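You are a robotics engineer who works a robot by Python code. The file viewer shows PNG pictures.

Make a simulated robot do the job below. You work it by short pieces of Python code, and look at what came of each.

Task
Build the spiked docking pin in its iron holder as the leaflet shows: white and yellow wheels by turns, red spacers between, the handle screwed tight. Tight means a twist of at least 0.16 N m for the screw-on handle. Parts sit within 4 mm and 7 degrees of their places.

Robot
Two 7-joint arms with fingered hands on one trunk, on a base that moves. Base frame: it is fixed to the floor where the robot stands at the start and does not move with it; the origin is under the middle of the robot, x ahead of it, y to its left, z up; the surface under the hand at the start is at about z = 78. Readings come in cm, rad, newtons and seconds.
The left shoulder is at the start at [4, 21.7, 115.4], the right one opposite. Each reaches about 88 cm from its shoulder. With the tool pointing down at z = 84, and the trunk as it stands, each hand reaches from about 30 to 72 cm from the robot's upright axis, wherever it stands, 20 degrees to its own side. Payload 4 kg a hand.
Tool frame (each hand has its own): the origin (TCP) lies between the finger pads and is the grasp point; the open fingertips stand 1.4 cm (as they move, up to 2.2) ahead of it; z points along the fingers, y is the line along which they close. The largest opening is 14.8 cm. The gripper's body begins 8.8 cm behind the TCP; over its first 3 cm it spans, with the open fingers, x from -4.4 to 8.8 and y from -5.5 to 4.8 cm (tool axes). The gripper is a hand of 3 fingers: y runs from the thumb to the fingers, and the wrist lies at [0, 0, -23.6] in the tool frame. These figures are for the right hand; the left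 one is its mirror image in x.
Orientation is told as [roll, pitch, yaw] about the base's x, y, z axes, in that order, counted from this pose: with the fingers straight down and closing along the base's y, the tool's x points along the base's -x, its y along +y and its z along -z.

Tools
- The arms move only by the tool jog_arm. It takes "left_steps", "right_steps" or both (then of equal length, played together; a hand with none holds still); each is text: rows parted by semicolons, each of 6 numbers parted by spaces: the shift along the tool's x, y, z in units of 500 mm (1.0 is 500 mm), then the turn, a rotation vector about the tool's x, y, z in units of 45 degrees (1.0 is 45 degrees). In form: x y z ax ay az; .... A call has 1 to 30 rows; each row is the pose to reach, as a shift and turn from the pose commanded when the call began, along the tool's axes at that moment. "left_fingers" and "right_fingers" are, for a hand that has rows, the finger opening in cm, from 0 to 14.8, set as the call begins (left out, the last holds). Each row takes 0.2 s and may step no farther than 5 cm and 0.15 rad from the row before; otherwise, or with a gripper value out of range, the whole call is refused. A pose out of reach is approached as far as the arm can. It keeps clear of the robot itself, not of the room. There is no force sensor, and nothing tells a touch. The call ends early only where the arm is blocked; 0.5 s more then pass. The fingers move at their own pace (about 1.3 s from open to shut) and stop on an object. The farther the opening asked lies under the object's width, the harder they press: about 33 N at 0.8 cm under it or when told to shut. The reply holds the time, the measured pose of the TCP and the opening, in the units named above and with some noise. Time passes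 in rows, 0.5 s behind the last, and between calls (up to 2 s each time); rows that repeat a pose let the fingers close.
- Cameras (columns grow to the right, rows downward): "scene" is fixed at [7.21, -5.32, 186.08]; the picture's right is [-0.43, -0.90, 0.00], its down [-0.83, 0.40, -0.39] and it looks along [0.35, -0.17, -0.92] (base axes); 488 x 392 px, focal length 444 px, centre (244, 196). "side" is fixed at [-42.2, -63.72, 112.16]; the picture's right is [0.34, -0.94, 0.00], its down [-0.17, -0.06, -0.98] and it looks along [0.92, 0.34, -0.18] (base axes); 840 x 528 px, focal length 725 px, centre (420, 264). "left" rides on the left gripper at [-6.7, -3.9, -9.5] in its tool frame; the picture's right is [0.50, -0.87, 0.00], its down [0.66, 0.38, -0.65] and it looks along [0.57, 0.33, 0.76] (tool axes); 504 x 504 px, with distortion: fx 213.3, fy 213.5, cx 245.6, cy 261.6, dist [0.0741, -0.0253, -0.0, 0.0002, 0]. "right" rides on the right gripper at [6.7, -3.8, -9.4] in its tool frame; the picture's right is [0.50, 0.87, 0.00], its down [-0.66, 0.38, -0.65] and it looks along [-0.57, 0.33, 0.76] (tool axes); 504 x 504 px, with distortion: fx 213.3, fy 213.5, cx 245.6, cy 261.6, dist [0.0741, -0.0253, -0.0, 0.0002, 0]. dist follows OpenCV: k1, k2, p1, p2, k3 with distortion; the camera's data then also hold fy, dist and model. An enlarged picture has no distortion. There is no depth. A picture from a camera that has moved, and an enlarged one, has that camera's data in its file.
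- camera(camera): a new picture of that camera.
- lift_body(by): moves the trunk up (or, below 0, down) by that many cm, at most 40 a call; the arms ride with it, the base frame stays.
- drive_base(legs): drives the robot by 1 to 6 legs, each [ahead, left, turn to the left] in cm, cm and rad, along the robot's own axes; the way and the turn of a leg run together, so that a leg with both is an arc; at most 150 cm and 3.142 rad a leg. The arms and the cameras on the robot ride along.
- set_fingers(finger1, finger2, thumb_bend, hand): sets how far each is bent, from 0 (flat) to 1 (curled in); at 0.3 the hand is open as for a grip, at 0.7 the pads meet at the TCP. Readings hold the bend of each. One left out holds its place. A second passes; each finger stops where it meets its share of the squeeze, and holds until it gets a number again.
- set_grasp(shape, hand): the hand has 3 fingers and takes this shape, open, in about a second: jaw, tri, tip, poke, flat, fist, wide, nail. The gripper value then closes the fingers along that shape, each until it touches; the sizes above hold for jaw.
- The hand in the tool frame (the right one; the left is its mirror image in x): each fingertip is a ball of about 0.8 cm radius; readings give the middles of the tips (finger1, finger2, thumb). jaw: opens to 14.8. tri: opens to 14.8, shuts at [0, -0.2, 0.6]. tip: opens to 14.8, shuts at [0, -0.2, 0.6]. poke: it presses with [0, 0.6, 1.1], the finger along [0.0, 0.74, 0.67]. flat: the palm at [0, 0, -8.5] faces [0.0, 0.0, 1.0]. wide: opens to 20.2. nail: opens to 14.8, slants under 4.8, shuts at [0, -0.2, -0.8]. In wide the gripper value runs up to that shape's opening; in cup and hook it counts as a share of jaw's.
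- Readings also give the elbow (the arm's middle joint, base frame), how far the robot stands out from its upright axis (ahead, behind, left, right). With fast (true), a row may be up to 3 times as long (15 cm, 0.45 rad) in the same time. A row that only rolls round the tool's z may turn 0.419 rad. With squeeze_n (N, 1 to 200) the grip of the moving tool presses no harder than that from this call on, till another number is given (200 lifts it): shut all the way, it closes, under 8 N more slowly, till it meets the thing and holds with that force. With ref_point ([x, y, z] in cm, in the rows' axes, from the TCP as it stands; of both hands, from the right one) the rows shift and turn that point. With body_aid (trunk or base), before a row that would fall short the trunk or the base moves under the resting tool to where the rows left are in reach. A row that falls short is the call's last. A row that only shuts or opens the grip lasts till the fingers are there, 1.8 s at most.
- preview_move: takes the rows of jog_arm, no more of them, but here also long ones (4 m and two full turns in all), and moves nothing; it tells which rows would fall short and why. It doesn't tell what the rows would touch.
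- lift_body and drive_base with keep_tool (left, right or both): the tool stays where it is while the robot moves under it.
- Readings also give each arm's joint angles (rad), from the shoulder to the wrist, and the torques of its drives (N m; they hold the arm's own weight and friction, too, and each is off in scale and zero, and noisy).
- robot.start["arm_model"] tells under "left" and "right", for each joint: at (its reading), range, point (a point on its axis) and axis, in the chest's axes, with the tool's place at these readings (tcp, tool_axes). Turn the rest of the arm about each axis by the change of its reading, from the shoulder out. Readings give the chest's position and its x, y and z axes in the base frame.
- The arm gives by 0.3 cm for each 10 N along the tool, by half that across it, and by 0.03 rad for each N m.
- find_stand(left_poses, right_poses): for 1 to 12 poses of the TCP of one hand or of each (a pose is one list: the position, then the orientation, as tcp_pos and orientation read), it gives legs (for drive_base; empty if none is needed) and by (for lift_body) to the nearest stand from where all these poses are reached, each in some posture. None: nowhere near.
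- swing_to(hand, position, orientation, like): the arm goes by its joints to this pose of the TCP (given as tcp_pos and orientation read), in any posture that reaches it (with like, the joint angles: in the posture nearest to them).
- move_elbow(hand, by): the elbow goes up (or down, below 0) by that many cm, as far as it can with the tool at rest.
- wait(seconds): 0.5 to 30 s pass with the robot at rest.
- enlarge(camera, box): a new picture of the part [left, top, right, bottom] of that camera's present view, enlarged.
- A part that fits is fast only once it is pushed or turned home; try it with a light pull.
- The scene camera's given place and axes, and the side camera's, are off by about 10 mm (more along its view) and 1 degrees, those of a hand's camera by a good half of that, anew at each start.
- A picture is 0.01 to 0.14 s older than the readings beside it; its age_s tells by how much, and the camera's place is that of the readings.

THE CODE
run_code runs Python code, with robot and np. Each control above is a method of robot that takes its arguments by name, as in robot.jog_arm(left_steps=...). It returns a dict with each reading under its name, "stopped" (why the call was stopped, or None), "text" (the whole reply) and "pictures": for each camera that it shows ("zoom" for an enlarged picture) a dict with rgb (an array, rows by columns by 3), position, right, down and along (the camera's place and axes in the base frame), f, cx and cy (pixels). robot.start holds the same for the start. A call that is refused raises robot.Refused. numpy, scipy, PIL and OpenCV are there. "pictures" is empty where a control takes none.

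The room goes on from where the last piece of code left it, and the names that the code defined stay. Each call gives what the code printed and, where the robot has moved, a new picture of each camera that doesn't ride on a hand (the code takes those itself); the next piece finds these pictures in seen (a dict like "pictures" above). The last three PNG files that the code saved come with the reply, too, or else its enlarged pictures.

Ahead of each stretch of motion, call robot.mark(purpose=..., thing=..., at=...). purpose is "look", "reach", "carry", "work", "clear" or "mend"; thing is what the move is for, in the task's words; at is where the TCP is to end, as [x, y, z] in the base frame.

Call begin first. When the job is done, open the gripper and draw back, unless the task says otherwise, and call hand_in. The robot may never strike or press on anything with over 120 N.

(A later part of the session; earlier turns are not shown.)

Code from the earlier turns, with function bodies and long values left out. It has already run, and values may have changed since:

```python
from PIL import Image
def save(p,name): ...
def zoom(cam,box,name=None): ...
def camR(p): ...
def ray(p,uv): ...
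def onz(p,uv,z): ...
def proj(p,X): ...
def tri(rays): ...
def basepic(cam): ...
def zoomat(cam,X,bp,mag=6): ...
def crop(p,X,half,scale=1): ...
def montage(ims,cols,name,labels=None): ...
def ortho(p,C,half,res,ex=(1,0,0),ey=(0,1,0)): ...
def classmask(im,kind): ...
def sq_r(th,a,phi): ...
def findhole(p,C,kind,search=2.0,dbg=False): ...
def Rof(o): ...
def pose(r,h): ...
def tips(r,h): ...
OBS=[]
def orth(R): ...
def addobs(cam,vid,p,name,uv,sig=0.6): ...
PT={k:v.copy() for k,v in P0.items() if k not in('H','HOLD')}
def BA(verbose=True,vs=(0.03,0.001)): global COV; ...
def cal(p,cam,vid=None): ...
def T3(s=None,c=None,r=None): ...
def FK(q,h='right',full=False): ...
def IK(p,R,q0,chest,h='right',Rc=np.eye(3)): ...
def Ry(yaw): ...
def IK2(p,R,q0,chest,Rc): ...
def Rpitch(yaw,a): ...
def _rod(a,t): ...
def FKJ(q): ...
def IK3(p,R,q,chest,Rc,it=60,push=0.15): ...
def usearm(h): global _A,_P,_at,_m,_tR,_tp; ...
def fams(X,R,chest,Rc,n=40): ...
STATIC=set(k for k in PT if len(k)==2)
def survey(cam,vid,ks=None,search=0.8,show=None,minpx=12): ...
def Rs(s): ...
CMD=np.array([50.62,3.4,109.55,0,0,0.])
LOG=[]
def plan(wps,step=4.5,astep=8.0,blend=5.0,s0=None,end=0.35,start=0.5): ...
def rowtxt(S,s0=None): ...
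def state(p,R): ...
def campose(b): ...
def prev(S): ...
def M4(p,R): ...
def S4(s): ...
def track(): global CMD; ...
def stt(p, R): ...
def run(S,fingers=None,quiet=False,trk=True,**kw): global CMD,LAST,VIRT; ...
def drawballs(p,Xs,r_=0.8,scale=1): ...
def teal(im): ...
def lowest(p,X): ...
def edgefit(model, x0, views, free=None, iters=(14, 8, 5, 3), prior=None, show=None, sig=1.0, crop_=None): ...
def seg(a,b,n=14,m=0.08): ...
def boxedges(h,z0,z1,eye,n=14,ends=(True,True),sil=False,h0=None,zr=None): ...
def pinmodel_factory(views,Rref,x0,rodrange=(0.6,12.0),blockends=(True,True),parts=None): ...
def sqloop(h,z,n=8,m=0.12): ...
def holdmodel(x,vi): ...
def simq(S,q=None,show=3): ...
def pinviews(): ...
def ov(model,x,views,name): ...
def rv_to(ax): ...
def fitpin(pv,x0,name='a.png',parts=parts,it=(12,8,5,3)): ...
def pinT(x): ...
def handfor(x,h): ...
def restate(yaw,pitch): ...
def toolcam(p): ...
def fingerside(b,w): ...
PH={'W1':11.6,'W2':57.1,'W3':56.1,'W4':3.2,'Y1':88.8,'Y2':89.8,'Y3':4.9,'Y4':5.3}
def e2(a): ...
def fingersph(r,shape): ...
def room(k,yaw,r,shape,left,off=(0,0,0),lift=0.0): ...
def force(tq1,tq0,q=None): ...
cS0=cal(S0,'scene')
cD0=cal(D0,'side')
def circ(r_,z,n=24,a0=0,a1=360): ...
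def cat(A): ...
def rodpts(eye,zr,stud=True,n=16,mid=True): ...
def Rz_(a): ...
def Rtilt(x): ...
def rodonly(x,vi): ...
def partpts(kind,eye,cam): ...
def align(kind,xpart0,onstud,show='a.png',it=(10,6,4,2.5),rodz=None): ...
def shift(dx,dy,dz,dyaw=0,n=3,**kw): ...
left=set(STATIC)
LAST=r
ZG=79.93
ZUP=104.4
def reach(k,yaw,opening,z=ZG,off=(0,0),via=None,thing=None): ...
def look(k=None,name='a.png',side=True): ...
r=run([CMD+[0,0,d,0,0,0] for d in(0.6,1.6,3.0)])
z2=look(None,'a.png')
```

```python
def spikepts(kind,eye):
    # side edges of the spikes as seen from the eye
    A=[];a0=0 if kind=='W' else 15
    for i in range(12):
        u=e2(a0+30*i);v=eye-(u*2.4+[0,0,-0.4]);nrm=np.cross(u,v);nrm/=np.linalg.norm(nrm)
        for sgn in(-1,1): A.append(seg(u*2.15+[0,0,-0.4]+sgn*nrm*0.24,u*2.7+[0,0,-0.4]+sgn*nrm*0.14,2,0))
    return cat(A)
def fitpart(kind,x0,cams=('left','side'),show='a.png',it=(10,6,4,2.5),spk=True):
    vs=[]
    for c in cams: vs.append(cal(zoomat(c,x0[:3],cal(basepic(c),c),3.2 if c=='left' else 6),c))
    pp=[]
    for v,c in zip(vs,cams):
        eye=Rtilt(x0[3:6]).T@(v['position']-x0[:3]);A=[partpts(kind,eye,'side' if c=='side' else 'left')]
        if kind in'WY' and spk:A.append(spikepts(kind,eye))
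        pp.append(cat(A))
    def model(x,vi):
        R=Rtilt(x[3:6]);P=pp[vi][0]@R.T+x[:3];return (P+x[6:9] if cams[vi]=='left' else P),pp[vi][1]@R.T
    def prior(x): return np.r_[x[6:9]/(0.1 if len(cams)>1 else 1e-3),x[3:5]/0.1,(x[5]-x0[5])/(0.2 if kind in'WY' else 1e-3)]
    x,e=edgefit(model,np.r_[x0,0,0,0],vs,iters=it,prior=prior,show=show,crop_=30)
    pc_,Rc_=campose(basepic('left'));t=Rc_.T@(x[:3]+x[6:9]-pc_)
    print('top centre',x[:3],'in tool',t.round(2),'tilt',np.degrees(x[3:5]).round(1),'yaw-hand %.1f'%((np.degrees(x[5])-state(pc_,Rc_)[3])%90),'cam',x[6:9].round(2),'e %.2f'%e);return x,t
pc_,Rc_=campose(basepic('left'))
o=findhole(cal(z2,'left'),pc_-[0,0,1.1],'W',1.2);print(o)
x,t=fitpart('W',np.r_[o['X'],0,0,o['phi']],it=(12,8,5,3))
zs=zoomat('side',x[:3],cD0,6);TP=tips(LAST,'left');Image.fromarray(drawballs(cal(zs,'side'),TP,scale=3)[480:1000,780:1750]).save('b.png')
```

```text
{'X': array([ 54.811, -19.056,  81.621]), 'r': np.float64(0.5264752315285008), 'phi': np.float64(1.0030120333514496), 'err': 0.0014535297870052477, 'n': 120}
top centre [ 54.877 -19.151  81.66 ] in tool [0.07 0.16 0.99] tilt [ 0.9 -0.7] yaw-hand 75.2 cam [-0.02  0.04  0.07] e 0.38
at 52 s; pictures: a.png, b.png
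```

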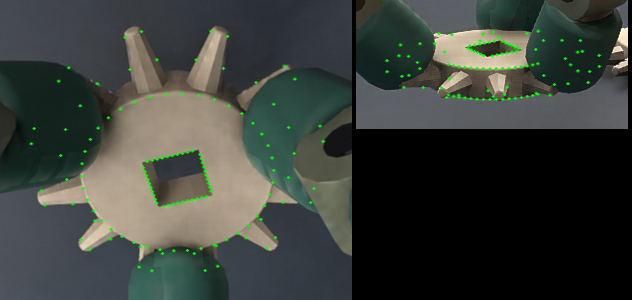

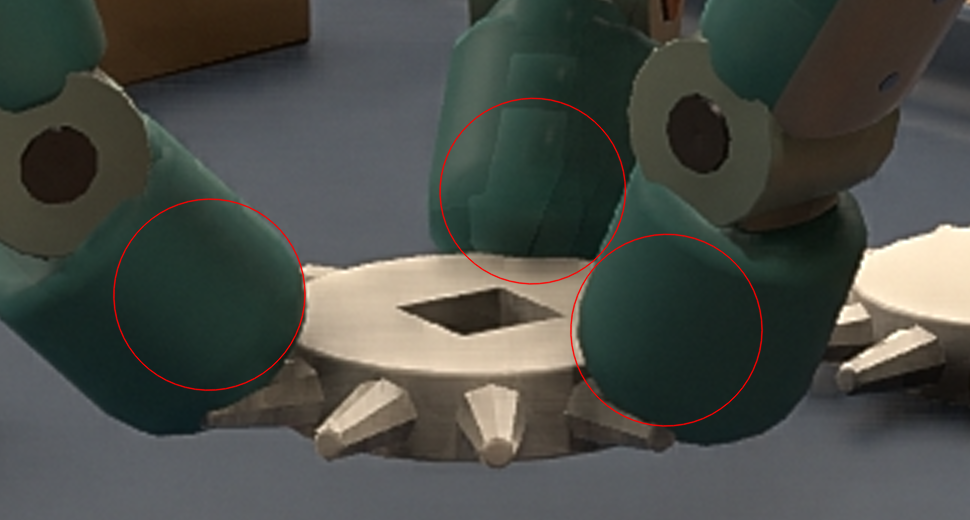

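```python
zl0=zoom('left',[160,150,340,330])
r=run(plan([[53.5,-21,88,-17],[48,-27,95,-14]],blend=4,step=4));print(r['left_fingertips'],r['left_bend'])
zl=zoom('left',[160,150,340,330]);montage([zl0['rgb'],zl['rgb']],2,'b.png')
pc_,Rc_=campose(zl);x,t=fitpart('W',np.r_[pc_+Rc_@t,0,0,np.radians(CMD[3]+75.2)])
```

```text
t 54.0 cmd [ 48. -27.  95. -14.   0.   0.] err [ 0.   -0.03 -0.06  0.07 -0.19 -0.27] camerr [-0.02 -0.04 -0.17  0.11 -0.15 -0.25] 
  w 2.16 q [ 1.79  0.74 -1.79  1.77 -1.98  1.77 -0.66] chest z 115.27
[[-1.97, 1.33, 0.68], [2.13, 1.45, 0.7], [0.01, -1.95, 0.75]] [0.61, 0.61, 0.65]
top centre [ 47.991 -26.868  93.804] in tool [0.07 0.19 1.01] tilt [ 1.  -0.6] yaw-hand 75.2 cam [-0.03  0.03  0.01] e 0.44
at 54 s; pictures: scene, side, b.png, a.png
```

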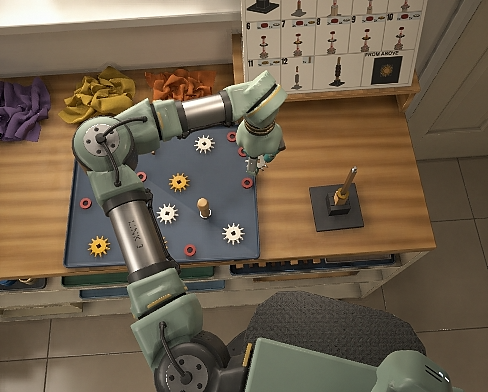

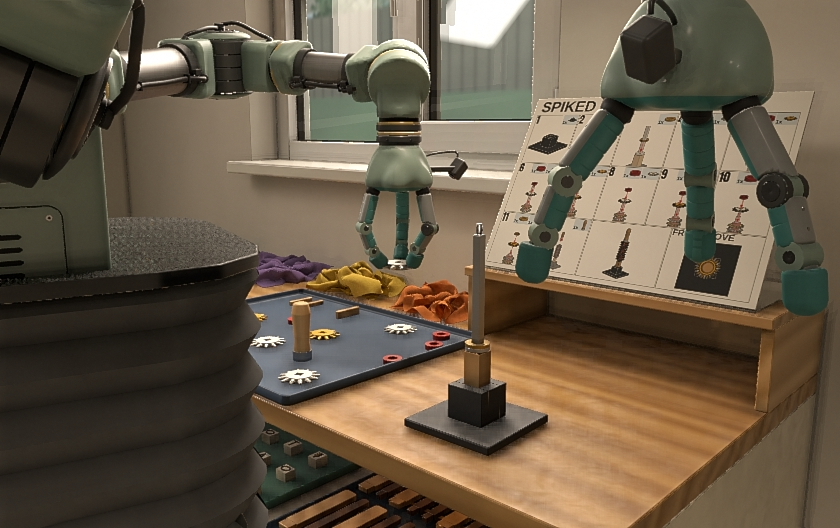

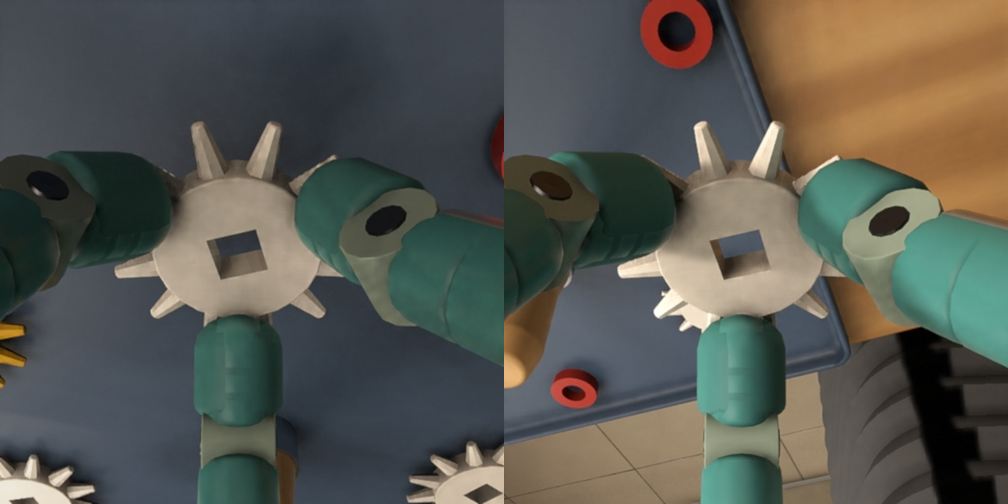

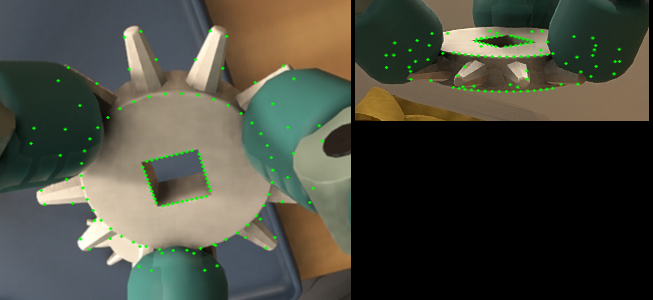

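```python
ROD=np.r_[33.85,-42.22,100.372,0,0,np.radians(69.05)];KOFF=np.array([-0.06,-0.13])
def over(t,rel,yq0,hbot,h=0.8):
    yq=yq0 if rel is None else yq0+((np.degrees(ROD[5])-rel-yq0+45)%90-45)
    v=Ry(yq)@t;return np.r_[ROD[:2]-v[:2]-KOFF,ROD[2]+hbot+h+t[2],yq,0,0]
def carry(s,via=None,clear=1.3):
    d=s[:2]-CMD[:2];u=d/np.linalg.norm(d);zt=max(s[2]+clear,104.9)
    w=([[CMD[0],CMD[1],min(CMD[2]+9,zt),CMD[3]]] if CMD[2]<86 else [])+(via or [])+[[*(s[:2]-u*7.5),zt,s[3]],[*s[:2],zt,s[3]],s]
    bl=([6] if CMD[2]<86 else [])+[6]*len(via or [])+[4,1.0]
    return run(plan(w,blend=bl,step=4.3,end=0.1))
def guess(t,rel):
    pc_,Rc_=campose(basepic('left'));return np.r_[(pc_+CMD[:3])/2+Rs(CMD)@t,0,0,np.radians(CMD[3]+(rel or 0))]
rel=75.2;s=over(t,rel,-6,1.25+0.6);print(s)
r=carry(s,clear=1.0)
A=align('W',guess(t,rel),False,it=(14,10,6,4,2.5))
```

```text
[ 33.961 -42.282 104.037  -6.15    0.      0.   ]
t 57.1 cmd [ 33.96 -42.28 104.04  -6.15   0.     0.  ] err [-0.    0.1   0.03  0.01  0.11 -0.27] camerr [ 0.04 -0.03  0.13 -0.02  0.22 -0.19] 
  w 2.17 q [ 1.9   0.25 -1.66  1.54 -1.87  1.92 -0.31] chest z 115.28
part-rod xy [0.053 0.106] top above shoulder 2.61 tilt [1.  0.4] dyaw -0.1 | rod [ 33.856 -42.211 100.361] [ 0.01 -0.02 69.11] cam [0.02 0.02 0.13] e 0.17
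at 57 s; pictures: scene, side, a.png
```

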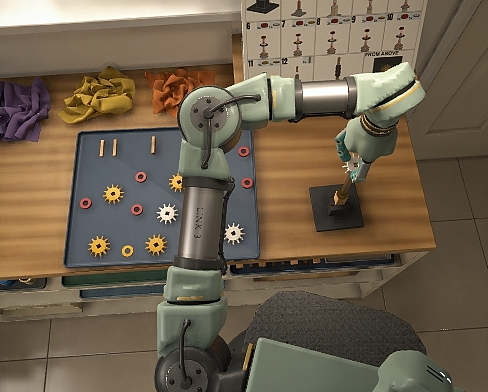

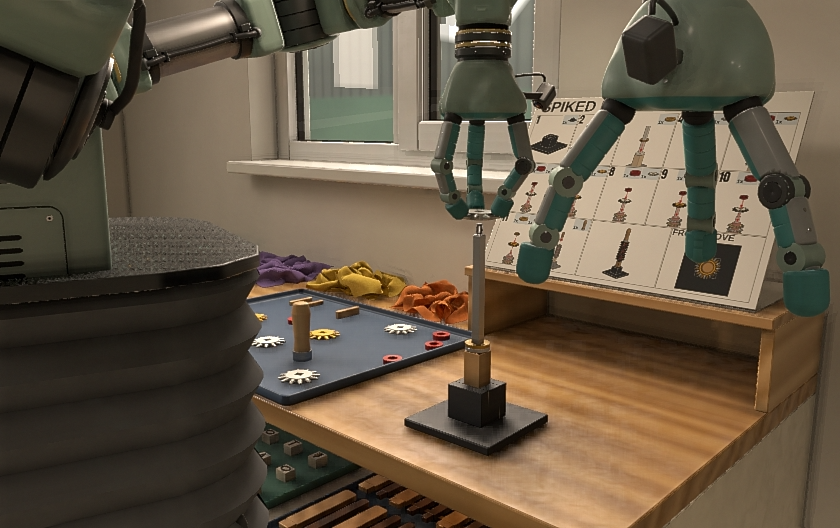

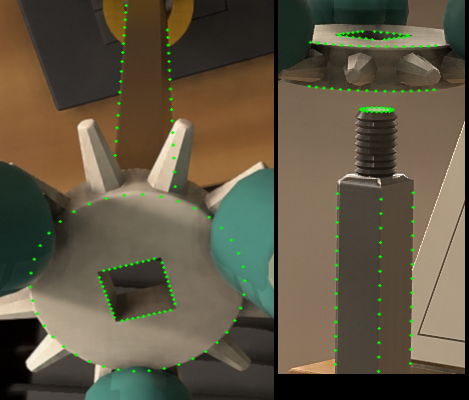

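```python
d=np.r_[-0.6*A['off'],1.0-A['h']];r=shift(*d)
x0=A['x'][:6].copy();x0[:3]+=d
A=align('W',x0,True)
```

```text
t 58.2 cmd [ 33.93 -42.34 102.44  -6.16   0.02   0.01] err [-0.14 -0.07 -0.11  0.02  0.1  -0.26] camerr [-0.17 -0.1  -0.12  0.04  0.1  -0.26] 
  w 2.17 q [ 1.87  0.25 -1.66  1.55 -1.89  1.89 -0.29] chest z 115.28
part-rod xy [-0.142 -0.039] top above shoulder 0.93 tilt [ 1.  -0.2] dyaw -0.6 | rod [ 33.856 -42.21  100.377] [ 0.03 -0.11 69.05] cam [-0.01  0.03 -0.01] e 0.20
at 58 s; pictures: scene, side, a.png
```

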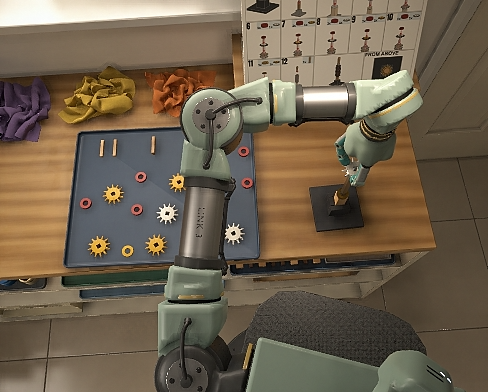

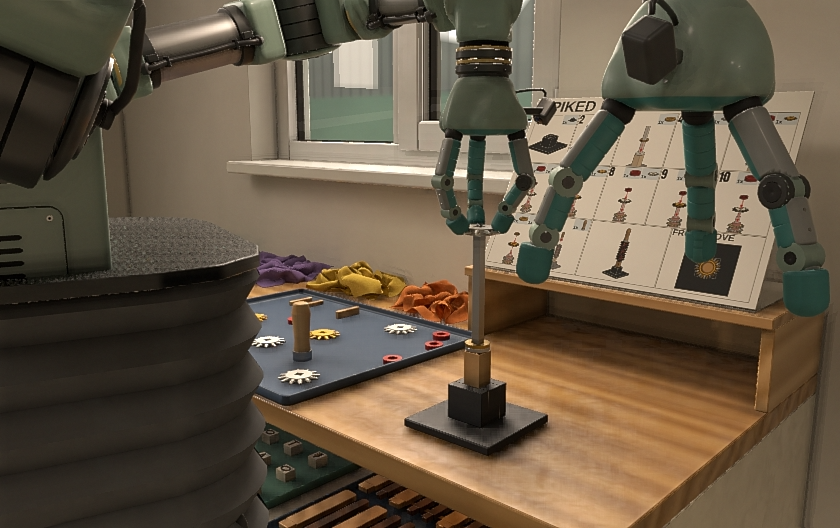

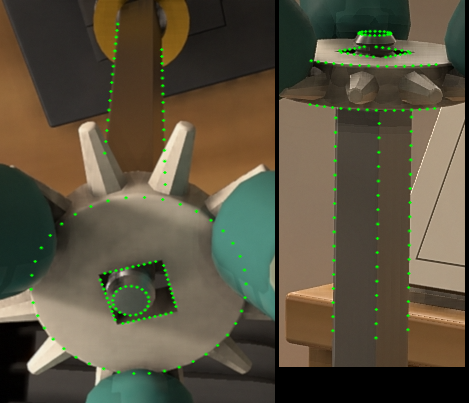

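```python
d=np.r_[-A['off'],0];s=CMD+[d[0],d[1],0,-0.7*A['dyaw'],0,0]
r=run([s-[0,0,z,0,0,0] for z in(0.0,0.15,0.45,0.85,1.4)]);print(r['left_fingertips'])
x0=A['x'][:6].copy();x0[:3]+=d-[0,0,1.4]
A=align('W',x0,True)
```

```text
t 59.5 cmd [ 34.06 -42.3  101.03  -5.72   0.02  -0.01] err [ 0.01  0.03 -0.04  0.12  0.14 -0.18] camerr [ 0.   -0.02 -0.06  0.21  0.16 -0.13] 
  w 2.18 q [ 1.84  0.25 -1.67  1.57 -1.9   1.87 -0.26] chest z 115.28
[[-1.97, 1.33, 0.68], [2.13, 1.45, 0.7], [0.01, -1.95, 0.75]]
part-rod xy [-0.    -0.012] top above shoulder -0.45 tilt [1.2 0.1] dyaw 0.0 | rod [ 33.869 -42.146 100.383] [-0.12  0.18 69.05] cam [ 0.18 -0.01  0.09] e 0.25
at 59 s; pictures: scene, side, a.png
```

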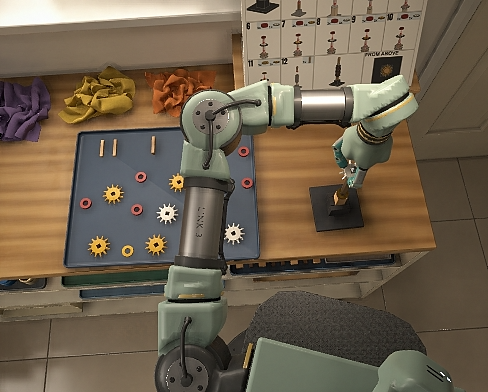

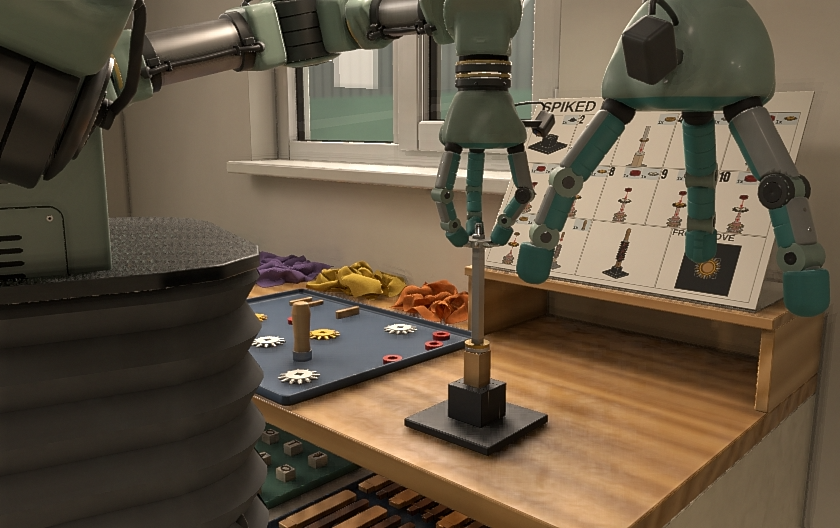

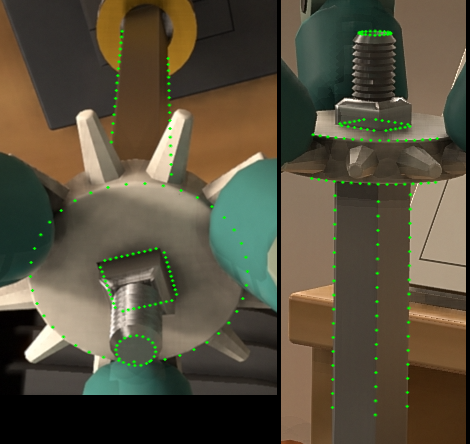

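```python
def slide(zend,dxy=(0,0)):
    s=CMD+[dxy[0],dxy[1],0,0,0,0];L_=s[2]-zend;n=max(2,int(np.ceil(L_/1.7))+1);t=np.arange(1,n+1)/n;w=0.5-0.5*np.cos(np.pi*(0.15+0.85*t));w=(w-(0.5-0.5*np.cos(np.pi*0.15)))/(1-(0.5-0.5*np.cos(np.pi*0.15)))
    return run([s-[0,0,L_*a,0,0,0] for a in w])
def release(op,thing):
    robot.mark(purpose='clear',thing=thing,at=[float(CMD[0]),float(CMD[1]),105.0]);return run([CMD],fingers=op,trk=False,quiet=True)
def stack(name='b.png',zc=92):
    zs=zoomat('side',[33.85,-42.2,zc],cD0,4.2);Image.fromarray(zs['rgb'][:,270:570]).save(name);return zs
r=slide(94.3,(-0.02,-0.04));r=release(4.3,'first white wheel');print(r['left_gripper_width'])
stack();STATIC.discard('W2');left=set(STATIC)
for k in('R1','R4','R5','R6'):
    print(k,[(y,round(room(k,y,2.95,'jaw',left)[0],1)) for y in range(-60,61,12)])
```

```text
t 60.8 cmd [ 34.04 -42.34  94.3   -5.73   0.02  -0.02] err [-0.04  0.02 -0.06  0.11  0.14 -0.17] camerr [-0.06  0.08 -0.07  0.11  0.06 -0.21] 
  w 2.18 q [ 1.71  0.26 -1.69  1.6  -2.    1.79 -0.19] chest z 115.31
4.22
R1 [(-60, np.float64(-0.6)), (-48, np.float64(-0.6)), (-36, np.float64(-0.5)), (-24, np.float64(-0.3)), (-12, np.float64(0.0)), (0, np.float64(0.6)), (12, np.float64(0.4)), (24, np.float64(-0.1)), (36, np.float64(-0.3)), (48, np.float64(-0.6)), (60, np.float64(-0.6))]
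R4 [(-60, np.float64(1.0)), (-48, np.float64(1.0)), (-36, np.float64(1.2)), (-24, np.float64(1.6)), (-12, np.float64(2.2)), (0, np.float64(2.6)), (12, np.float64(2.7)), (24, np.float64(2.6)), (36, np.float64(1.9)), (48, np.float64(1.4)), (60, np.float64(1.0))]
R5 [(-60, np.float64(1.3)), (-48, np.float64(0.9)), (-36, np.float64(0.7)), (-24, np.float64(0.9)), (-12, np.float64(0.7)), (0, np.float64(0.7)), (12, np.float64(0.7)), (24, np.float64(1.1)), (36, np.float64(1.8)), (48, np.float64(1.8)), (60, np.float64(1.3))]
R6 [(-60, np.float64(-0.6)), (-48, np.float64(-0.3)), (-36, np.float64(0.1)), (-24, np.float64(0.4)), (-12, np.float64(0.1)), (0, np.float64(-0.3)), (12, np.float64(-0.6)), (24, np.float64(-0.7)), (36, np.float64(-0.7)), (48, np.float64(-0.7)), (60, np.float64(-0.6))]
at 62 s; pictures: scene, side, b.png
```

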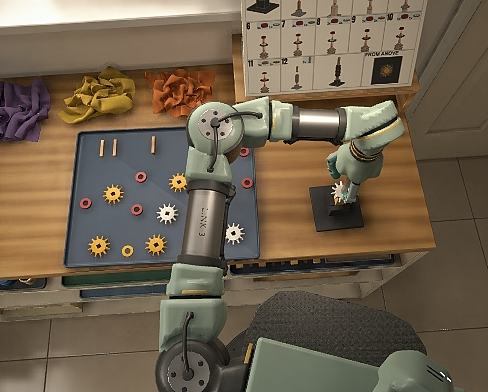

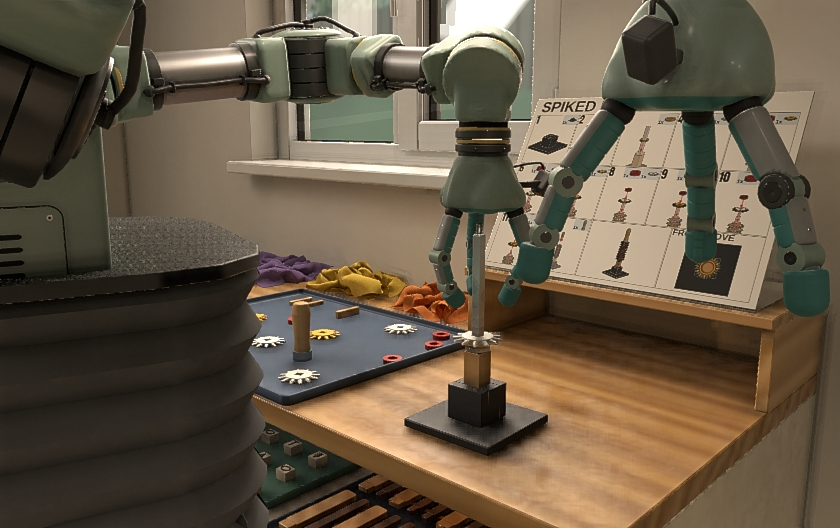

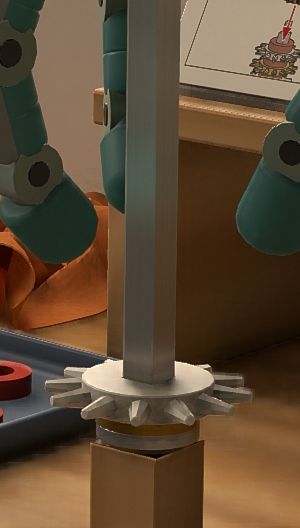

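```python
ZG=80.08
r=reach('R4',-4,4.3,z=ZG,thing='first red spacer');print(r['left_fingertips'])
z1=look('R4','b.png',side=False)
r=run([CMD],fingers=0,squeeze_n=8,trk=False);print(r['left_fingertips'])
pc_,Rc_=campose(basepic('left'));x,t=fitpart('R',np.r_[pc_[:2],79.255,0,0,0],cams=('left',),it=(14,10,6,4,2.5))
```

```text
t 66.4 cmd [64.25 -1.   80.08 -4.    0.    0.  ] err [-0.04  0.1   0.   -0.06 -0.05 -0.18] camerr [-0.1   0.21  0.04 -0.17 -0.11  0.03] 
  w 4.09 q [ 1.54  1.22 -1.92  1.42 -1.93  1.41 -1.14] chest z 115.23
[[-2.53, 1.48, 0.65], [2.5, 1.44, 0.63], [0.05, -2.93, 0.57]]
hole in tool [ 0.05 -0.1   0.86] r 0.743 phi-yaw 4.0
t 67.9 cmd [64.24 -0.99 80.08 -3.99 -0.   -0.  ] err [-0.03  0.05  0.01 -0.07 -0.16 -0.19] camerr [-0.1   0.16  0.05 -0.2  -0.14  0.01] 
  w 2.14 q [ 1.54  1.22 -1.92  1.43 -1.93  1.41 -1.14] chest z 115.23
[[-1.7, 1.1, 0.61], [1.65, 0.92, 0.58], [-0.02, -1.75, 0.63]]
top centre [64.099 -0.755 79.326] in tool [0.05 0.07 0.8 ] tilt [-0.1  0.2] yaw-hand 4.0 cam [-0. -0.  0.] e 0.16
at 68 s; pictures: scene, side, b.png, a.png
```

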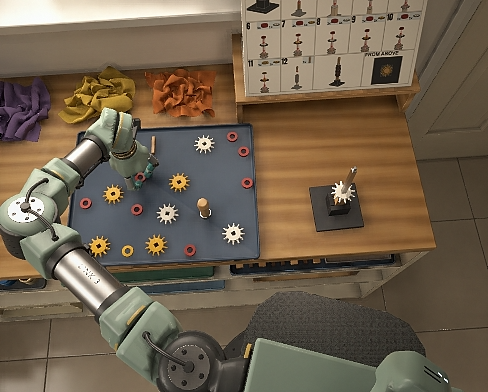

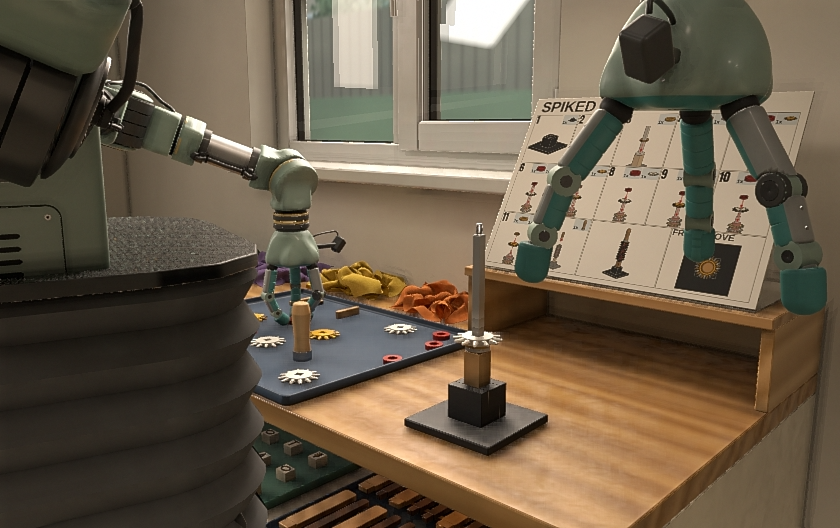

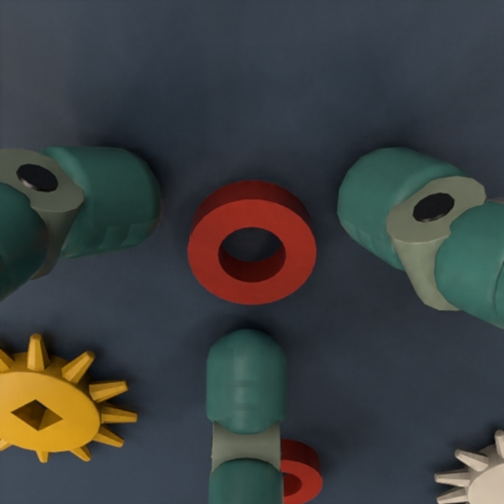

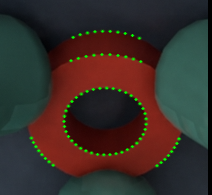

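```python
KOFF=np.array([-0.14,-0.11])
def carry(s,via=None,zt=105.0):
    d=s[:2]-CMD[:2];u=d/np.linalg.norm(d);low=CMD[2]<86
    w=([[CMD[0],CMD[1],CMD[2]+10,CMD[3]]] if low else [])+(via or [])+[[*(s[:2]-u*7.5),zt,s[3]],[*s[:2],zt,s[3]]]
    bl=([6] if low else [])+[6]*len(via or [])+[4,1.0]
    S=plan(w+[[*s[:2],zt-1.05,s[3]]],blend=bl,step=4.3,end=0.2,start=0.2);L_=zt-1.05-s[2]
    if L_>0.05:
        n=int(np.ceil(L_/0.75));S=np.vstack([S]+[S[-1]-[0,0,L_*(i+1)/n,0,0,0] for i in range(n)])
    return run(S)
robot.mark(purpose='carry',thing='first red spacer onto the pin',at=[33.9,-42.1,94.3])
s=over(t+[0,0,0.05],None,-10,0.3);r=carry(s);print(r['left_fingertips'])
A=align('R',guess(t,None),True,it=(14,10,6,4,2.5))
```

```text
t 72.6 cmd [ 34.03 -42.19 102.32 -10.     0.     0.  ] err [-0.13 -0.    0.39 -0.13 -0.09  0.15] camerr [ 0.03  0.08  0.48 -0.1  -0.08  0.11] 
  w 0.02 q [ 1.88  0.25 -1.65  1.55 -1.9   1.91 -0.36] chest z 114.94
[[-0.59, 0.45, 0.58], [0.5, 0.41, 0.64], [0.06, -0.53, 0.54]]
part-rod xy [0.106 0.035] top above shoulder 1.89 tilt [-4.5  3.3] dyaw 10.8 | rod [ 33.855 -42.154 100.03 ] [-0.14  0.08 69.2 ] cam [0.19 0.15 0.17] e 0.15
at 73 s; pictures: scene, side, a.png
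```

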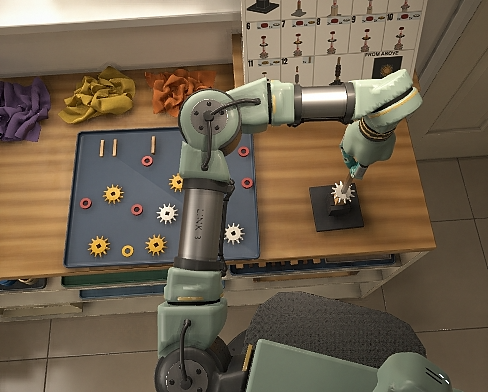

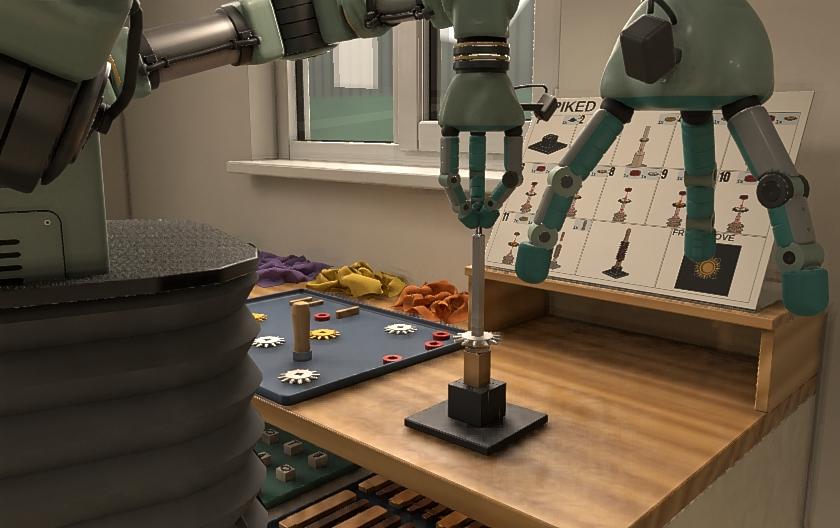

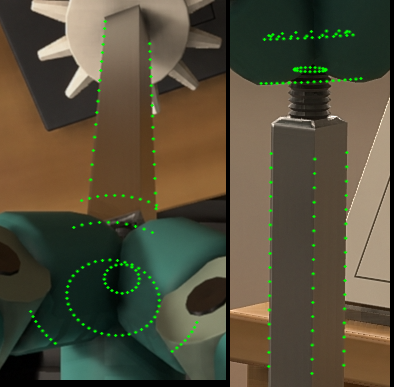

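```python
robot.mark(purpose='mend',thing='first red spacer (slipped out on the tray)',at=[68,-5,78.5])
r=robot.set_grasp(shape='nail',hand='left');LAST=r;print(r['left_fingertips'],r['left_tcp_pos'],force(r['left_joint torques'],LOG[-1]['tq']))
def relocate(k,uv=None,new=None):
    X=onz(cS0,uv,PT[k][2]) if uv is not None else PT[k];out=[]
    for c,cc_ in(('scene',cS0),('side',cD0)):
        try:
            o=findhole(cal(zoomat(c,X,cc_),c),X,k[0],1.5)
            if o and o['n']>90 and o['err']<0.012: out.append((c,o['X'].round(3),round(o['r'],3),round(np.degrees(o['phi']),1)))
        except Exception: pass
    return out
o=relocate('R4',(147,160));print(o)
OBS[:]=[o_ for o_ in OBS if not(o_['name']=='R4' and o_['vid']=='left8')]
PT['R4b']=o[0][1].astype(float);STATIC.discard('R4')
for k in sorted(STATIC):
    q=relocate(k)
    if q: print(k,(q[0][1]-PT[k])[:2].round(2),end='; ')
stack()
```

```text
[[-6.83, 3.91, 0.66], [6.74, 3.75, 0.74], [-0.07, -7.84, 0.72]] [33.92, -42.15, 102.26] [  0.02    0.261 -10.488]
[('scene', array([67.858, -4.251, 79.255]), np.float64(0.735), np.float64(0.0)), ('side', array([67.86 , -4.253, 79.255]), np.float64(0.73), np.float64(0.0))]
B1 [ 0. -0.]; R1 [0. 0.]; R2 [ 0. -0.]; R3 [ 0. -0.]; R5 [-0. -0.]; R6 [-0.01  0.  ]; W1 [-0. -0.]; W3 [0. 0.]; W4 [ 0.   -0.01]; Y1 [0. 0.]; Y2 [-0. -0.]; Y3 [ 0.   -0.01]; Y4 [ 0. -0.];
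at 74 s; pictures: scene, side, b.png
```

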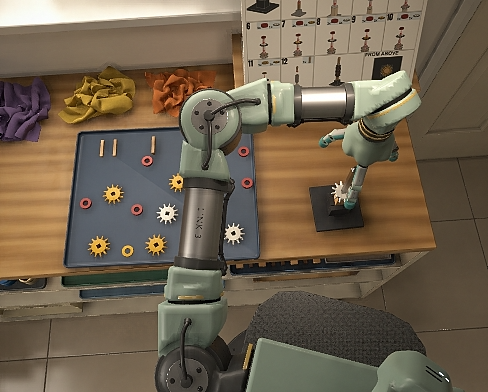

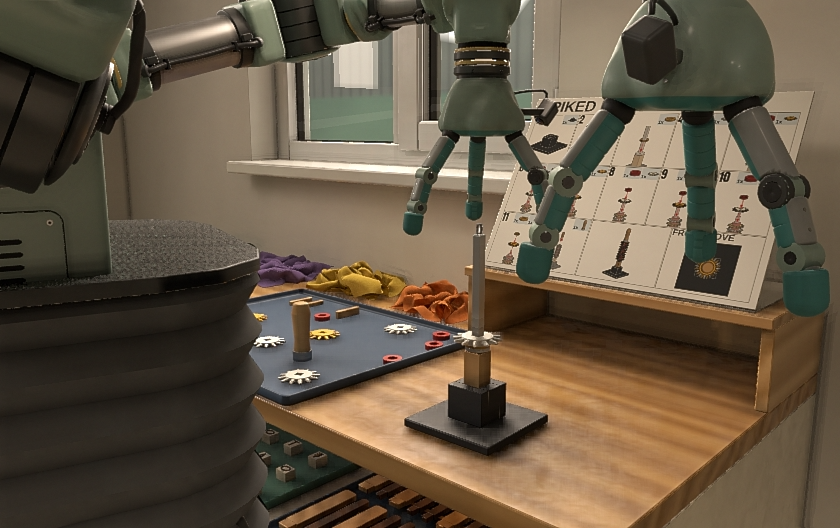

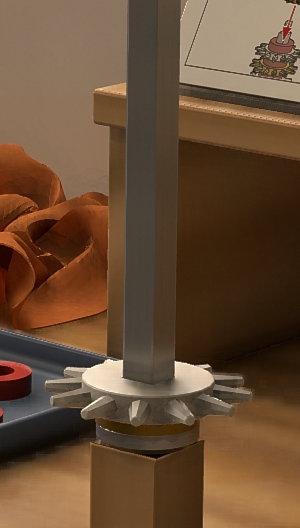

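```python
def reach(k,yaw,opening,z,off=(0,0),via=None,thing=None,purpose='reach',hover=None):
    P=PT[k][:2]+off;robot.mark(purpose=purpose,thing=thing or k,at=[float(P[0]),float(P[1]),z])
    d=P-CMD[:2];L_=np.linalg.norm(d);u=d/L_;y0=CMD[3];zu=max(103.4,CMD[2]+1)
    w=[[CMD[0],CMD[1],zu+0.6,y0],[*(CMD[:2]+u*7),zu+0.2,y0+(yaw-y0)*0.12]]+(via or [])+[[*P,z+10,yaw],[*P,z+(hover or 0),yaw]]
    bl=[2.2,3.5]+[6]*len(via or [])+[5.5]
    return run(plan(w,blend=bl,step=4.4,end=0.12),fingers=opening)
ZN=78.48
r=reach('R4b',-28,4.0,ZN,thing='first red spacer (slipped out on the tray)',purpose='mend');print(r['left_fingertips'])
z1=look('R4b','b.png')
```

```text
t 77.6 cmd [ 67.86  -4.25  78.48 -28.     0.     0.  ] err [0.07 0.01 0.04 0.01 0.26 0.04] camerr [0.18 0.09 0.11 0.03 0.22 0.18] 
  w 3.99 q [ 1.49  1.06 -1.91  1.16 -1.84  1.4  -1.66] chest z 114.97
[[-2.37, 1.53, -0.76], [2.37, 1.43, -0.82], [0.01, -2.78, -0.79]]
hole in tool [ 0.28  0.04 -0.66] r 0.748 phi-yaw 27.8
at 78 s; pictures: scene, side, b.png
```

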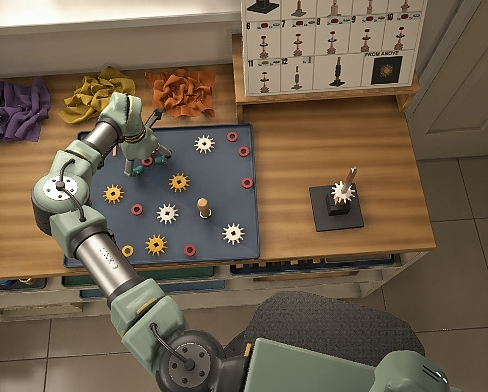

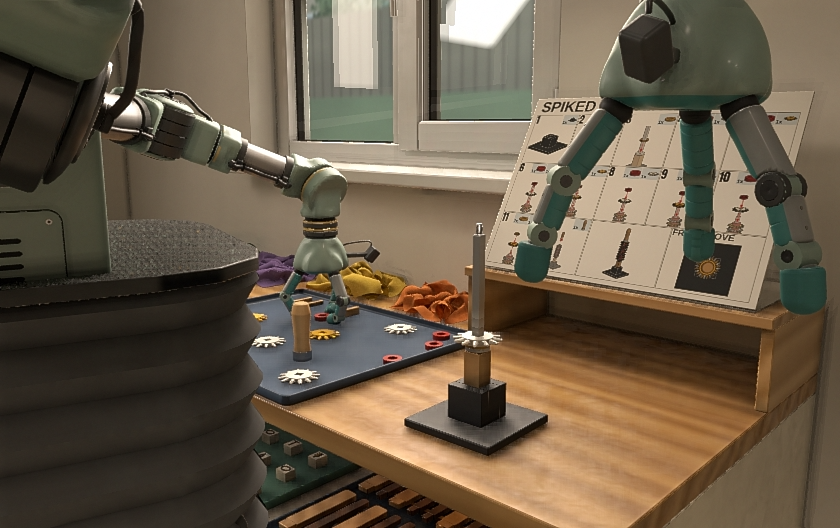

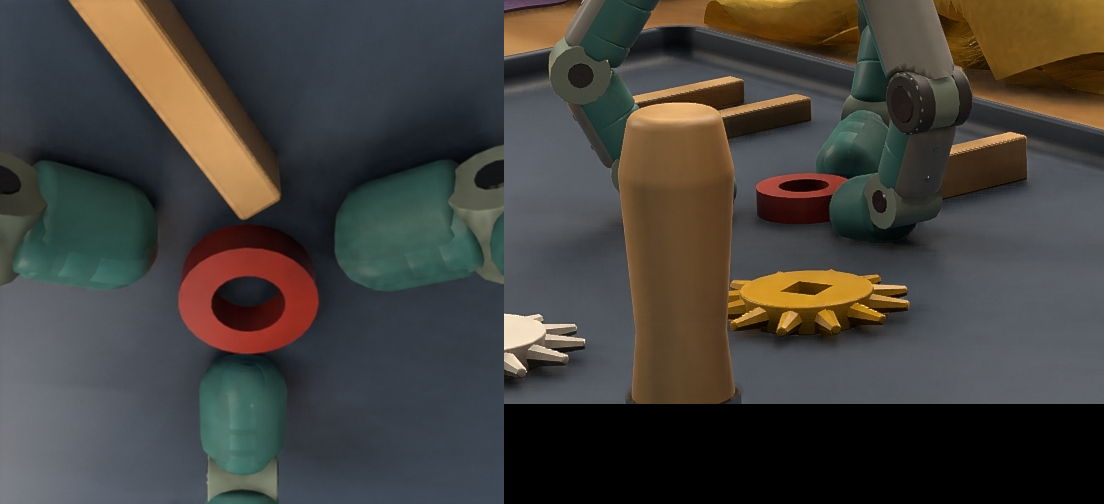

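```python
def inhand(kind,rel=None,tz=-0.7,show='a.png',t0=None):
    pc_,Rc_=campose(basepic('left'));t0=np.array([0,0,tz]) if t0 is None else t0
    x,t=fitpart(kind,np.r_[pc_+Rc_@t0,0,0,np.radians(CMD[3]+(rel or 0))],cams=('left',),it=(16,10,6,4,2.5),show=show)
    return t,(np.degrees(x[5])-state(pc_,Rc_)[3])%90,x
def grip(n=4):
    r=run([CMD],fingers=0,squeeze_n=n,trk=False,quiet=True);print('w',r['left_gripper_width'],r['left_fingertips']);return r
def lift(h=2.6):
    r=run([CMD+[0,0,d*h,0,0,0] for d in(0.25,0.6,1)],quiet=True);print('lifted w',r['left_gripper_width'],r['left_fingertips']);return r
grip(4);t,_,x=inhand('R',show='b.png')
robot.mark(purpose='carry',thing='first red spacer onto the pin',at=[33.9,-42.1,94.3])
lift();t,_,x=inhand('R',t0=t)
```

```text
w 2.72 [[-1.82, 1.05, -0.84], [1.86, 0.94, -0.83], [-0.07, -2.12, -0.86]]
top centre [67.89  -4.119 79.358] in tool [ 0.12 -0.02 -0.79] tilt [0.5 0.2] yaw-hand 89.9 cam [ 0.  0. -0.] e 0.17
lifted w 2.45 [[-1.78, 1.01, -0.85], [1.72, 0.83, -0.81], [-0.07, -2.12, -0.86]]
top centre [67.835 -4.349 81.953] in tool [ 0.11 -0.05 -0.78] tilt [1.2 0.7] yaw-hand 89.9 cam [-0. -0.  0.] e 0.12
at 80 s; pictures: scene, side, b.png, a.png
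```

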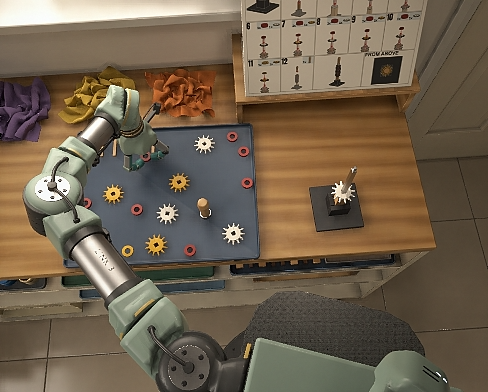

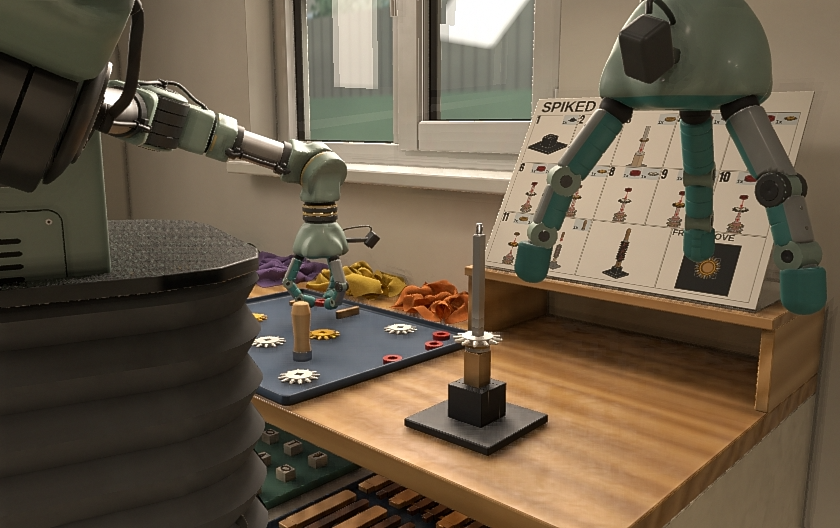

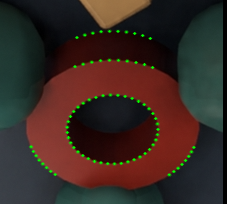

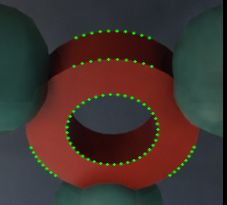

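```python
def carry(s,via=None,zt=103.6):
    d=s[:2]-CMD[:2];u=d/np.linalg.norm(d);low=CMD[2]<86
    w=([[CMD[0],CMD[1],89,CMD[3]]] if low else [])+(via or [])+[[*(s[:2]-u*8.5),zt,s[3]],[*s[:2],zt,s[3]]]
    bl=([6] if low else [])+[6]*len(via or [])+[4,1.0]
    S=plan(w+[[*s[:2],zt-1.05,s[3]]],blend=bl,step=4.3,end=0.2,start=0.3);L_=zt-1.05-s[2]
    if L_>0.05:
        n=int(np.ceil(L_/0.75));S=np.vstack([S]+[S[-1]-[0,0,L_*(i+1)/n,0,0,0] for i in range(n)])
    return run(S)
s=over(t,None,-10,0.3);r=carry(s);print(r['left_fingertips'])
A=align('R',guess(t,None),True,it=(14,10,6,4,2.5))
```

```text
t 85.1 cmd [ 34.11 -42.08 100.69 -10.     0.     0.  ] err [-0.12 -0.11 -0.14  0.04 -0.12  0.09] camerr [-0.06 -0.19  0.01  0.08 -0.07  0.11] 
  w 2.38 q [ 1.84  0.26 -1.66  1.57 -1.92  1.88 -0.33] chest z 115.05
[[-1.69, 0.94, -0.74], [1.72, 0.83, -0.81], [-0.07, -2.12, -0.86]]
part-rod xy [-0.009 -0.203] top above shoulder 1.05 tilt [ 0.3 -0.8] dyaw 10.7 | rod [ 33.892 -42.194 100.369] [-0.02  0.04 69.29] cam [0.05 0.05 0.06] e 0.18
at 85 s; pictures: scene, side, a.png
```

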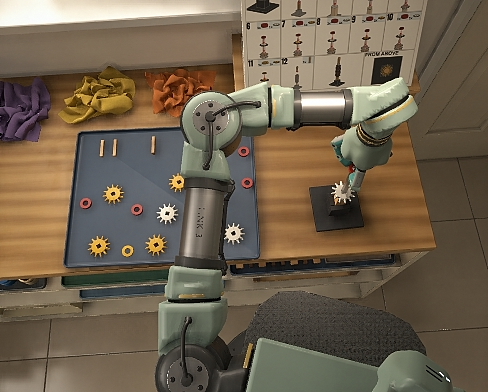

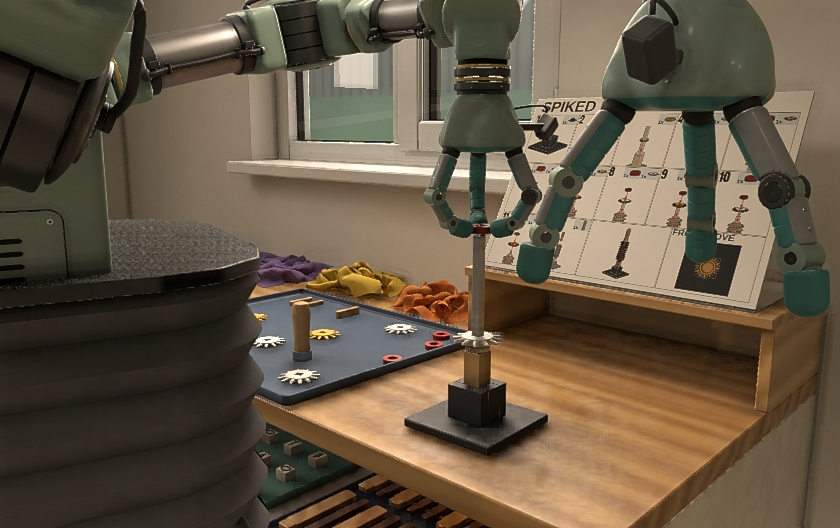

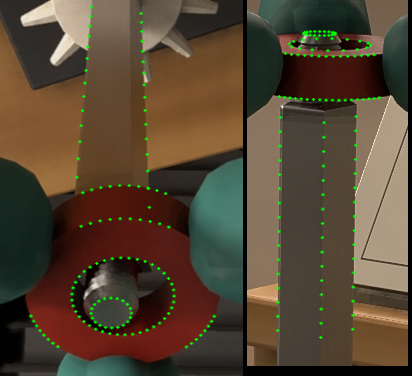

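```python
def thread(A,zend,wheel=False,gain=0.9):
    s=CMD+[-gain*A['off'][0],-gain*A['off'][1],0,-0.8*A['dyaw'] if wheel else 0,0,0];L_=s[2]-zend
    zs=[z for z in(0.03,0.22,0.55,1.0) if z<L_-0.15];rest=L_-zs[-1];n=max(1,int(np.ceil(rest/1.45)))
    w=np.sin(np.pi*(np.arange(n)+0.9)/(n+0.8));zs+=list(zs[-1]+np.cumsum(w)/w.sum()*rest)
    return run([s-[0,0,z,0,0,0] for z in zs])
r=thread(A,94.2);print(r['left_fingertips'])
t2,_,x=inhand('R',t0=t)
if abs(t2[2]-t[2])<0.4: r=release(5.1,'first red spacer');print(r['left_fingertips'],r['left_gripper_width'])
stack()
left=set(STATIC)
for k in sorted(PH):
    if k not in left: continue
    out=[]
    for yq in((-6,-36) if k[0]=='W' else(-21,9)):
        for m in(-1,0,1):
            yp=yq-69+PH[k]+90*m
            if -75<yp<75: rm=room(k,yp,3.35,'nail',left);out.append(f'q{yq} p{yp:.0f}: {rm[0]:.2f} {rm[1]}')
    print(k,*out,sep=' | ')
```

```text
t 87.1 cmd [ 34.11 -41.9   94.2  -10.    -0.01  -0.01] err [-0.08  0.01 -0.25  0.16 -0.02  0.09] camerr [-0.06  0.08 -0.35  0.16 -0.02  0.09] 
  w 2.38 q [ 1.72  0.27 -1.7   1.62 -1.99  1.78 -0.25] chest z 115.05
[[-1.69, 0.94, -0.74], [1.72, 0.83, -0.81], [-0.07, -2.12, -0.86]]
top centre [ 33.918 -41.895  94.616] in tool [ 0.11 -0.09 -0.77] tilt [ 0.8 -0.6] yaw-hand 89.9 cam [-0.  0.  0.] e 0.10
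[[-2.88, 1.61, -0.71], [2.86, 1.56, -0.62], [0.03, -3.39, -0.59]] 5.02
W1 | q-6 p-63: -0.30 rim | q-6 p27: 0.57 rim | q-36 p-3: 0.44 R1
W3 | q-6 p-19: 0.30 Y4 | q-6 p71: 1.24 Y1 | q-36 p-49: 1.24 Y1 | q-36 p41: 0.62 Y1
W4 | q-6 p-72: 1.27 rim | q-6 p18: 0.09 rim | q-36 p-12: -0.19 handle
Y1 | q-21 p-1: 0.64 W3 | q9 p-61: 2.55 handle | q9 p29: 2.32 handle
Y2 | q-21 p-0: 3.50 R6 | q9 p-60: 0.05 R6 | q9 p30: 1.02 R6
Y3 | q-21 p5: -0.80 rim | q9 p-55: 0.88 rim | q9 p35: -0.36 rim
Y4 | q-21 p5: -0.86 rim | q9 p-55: 0.49 W3 | q9 p35: -0.67 rim
at 88 s; pictures: scene, side, a.png, b.png
```

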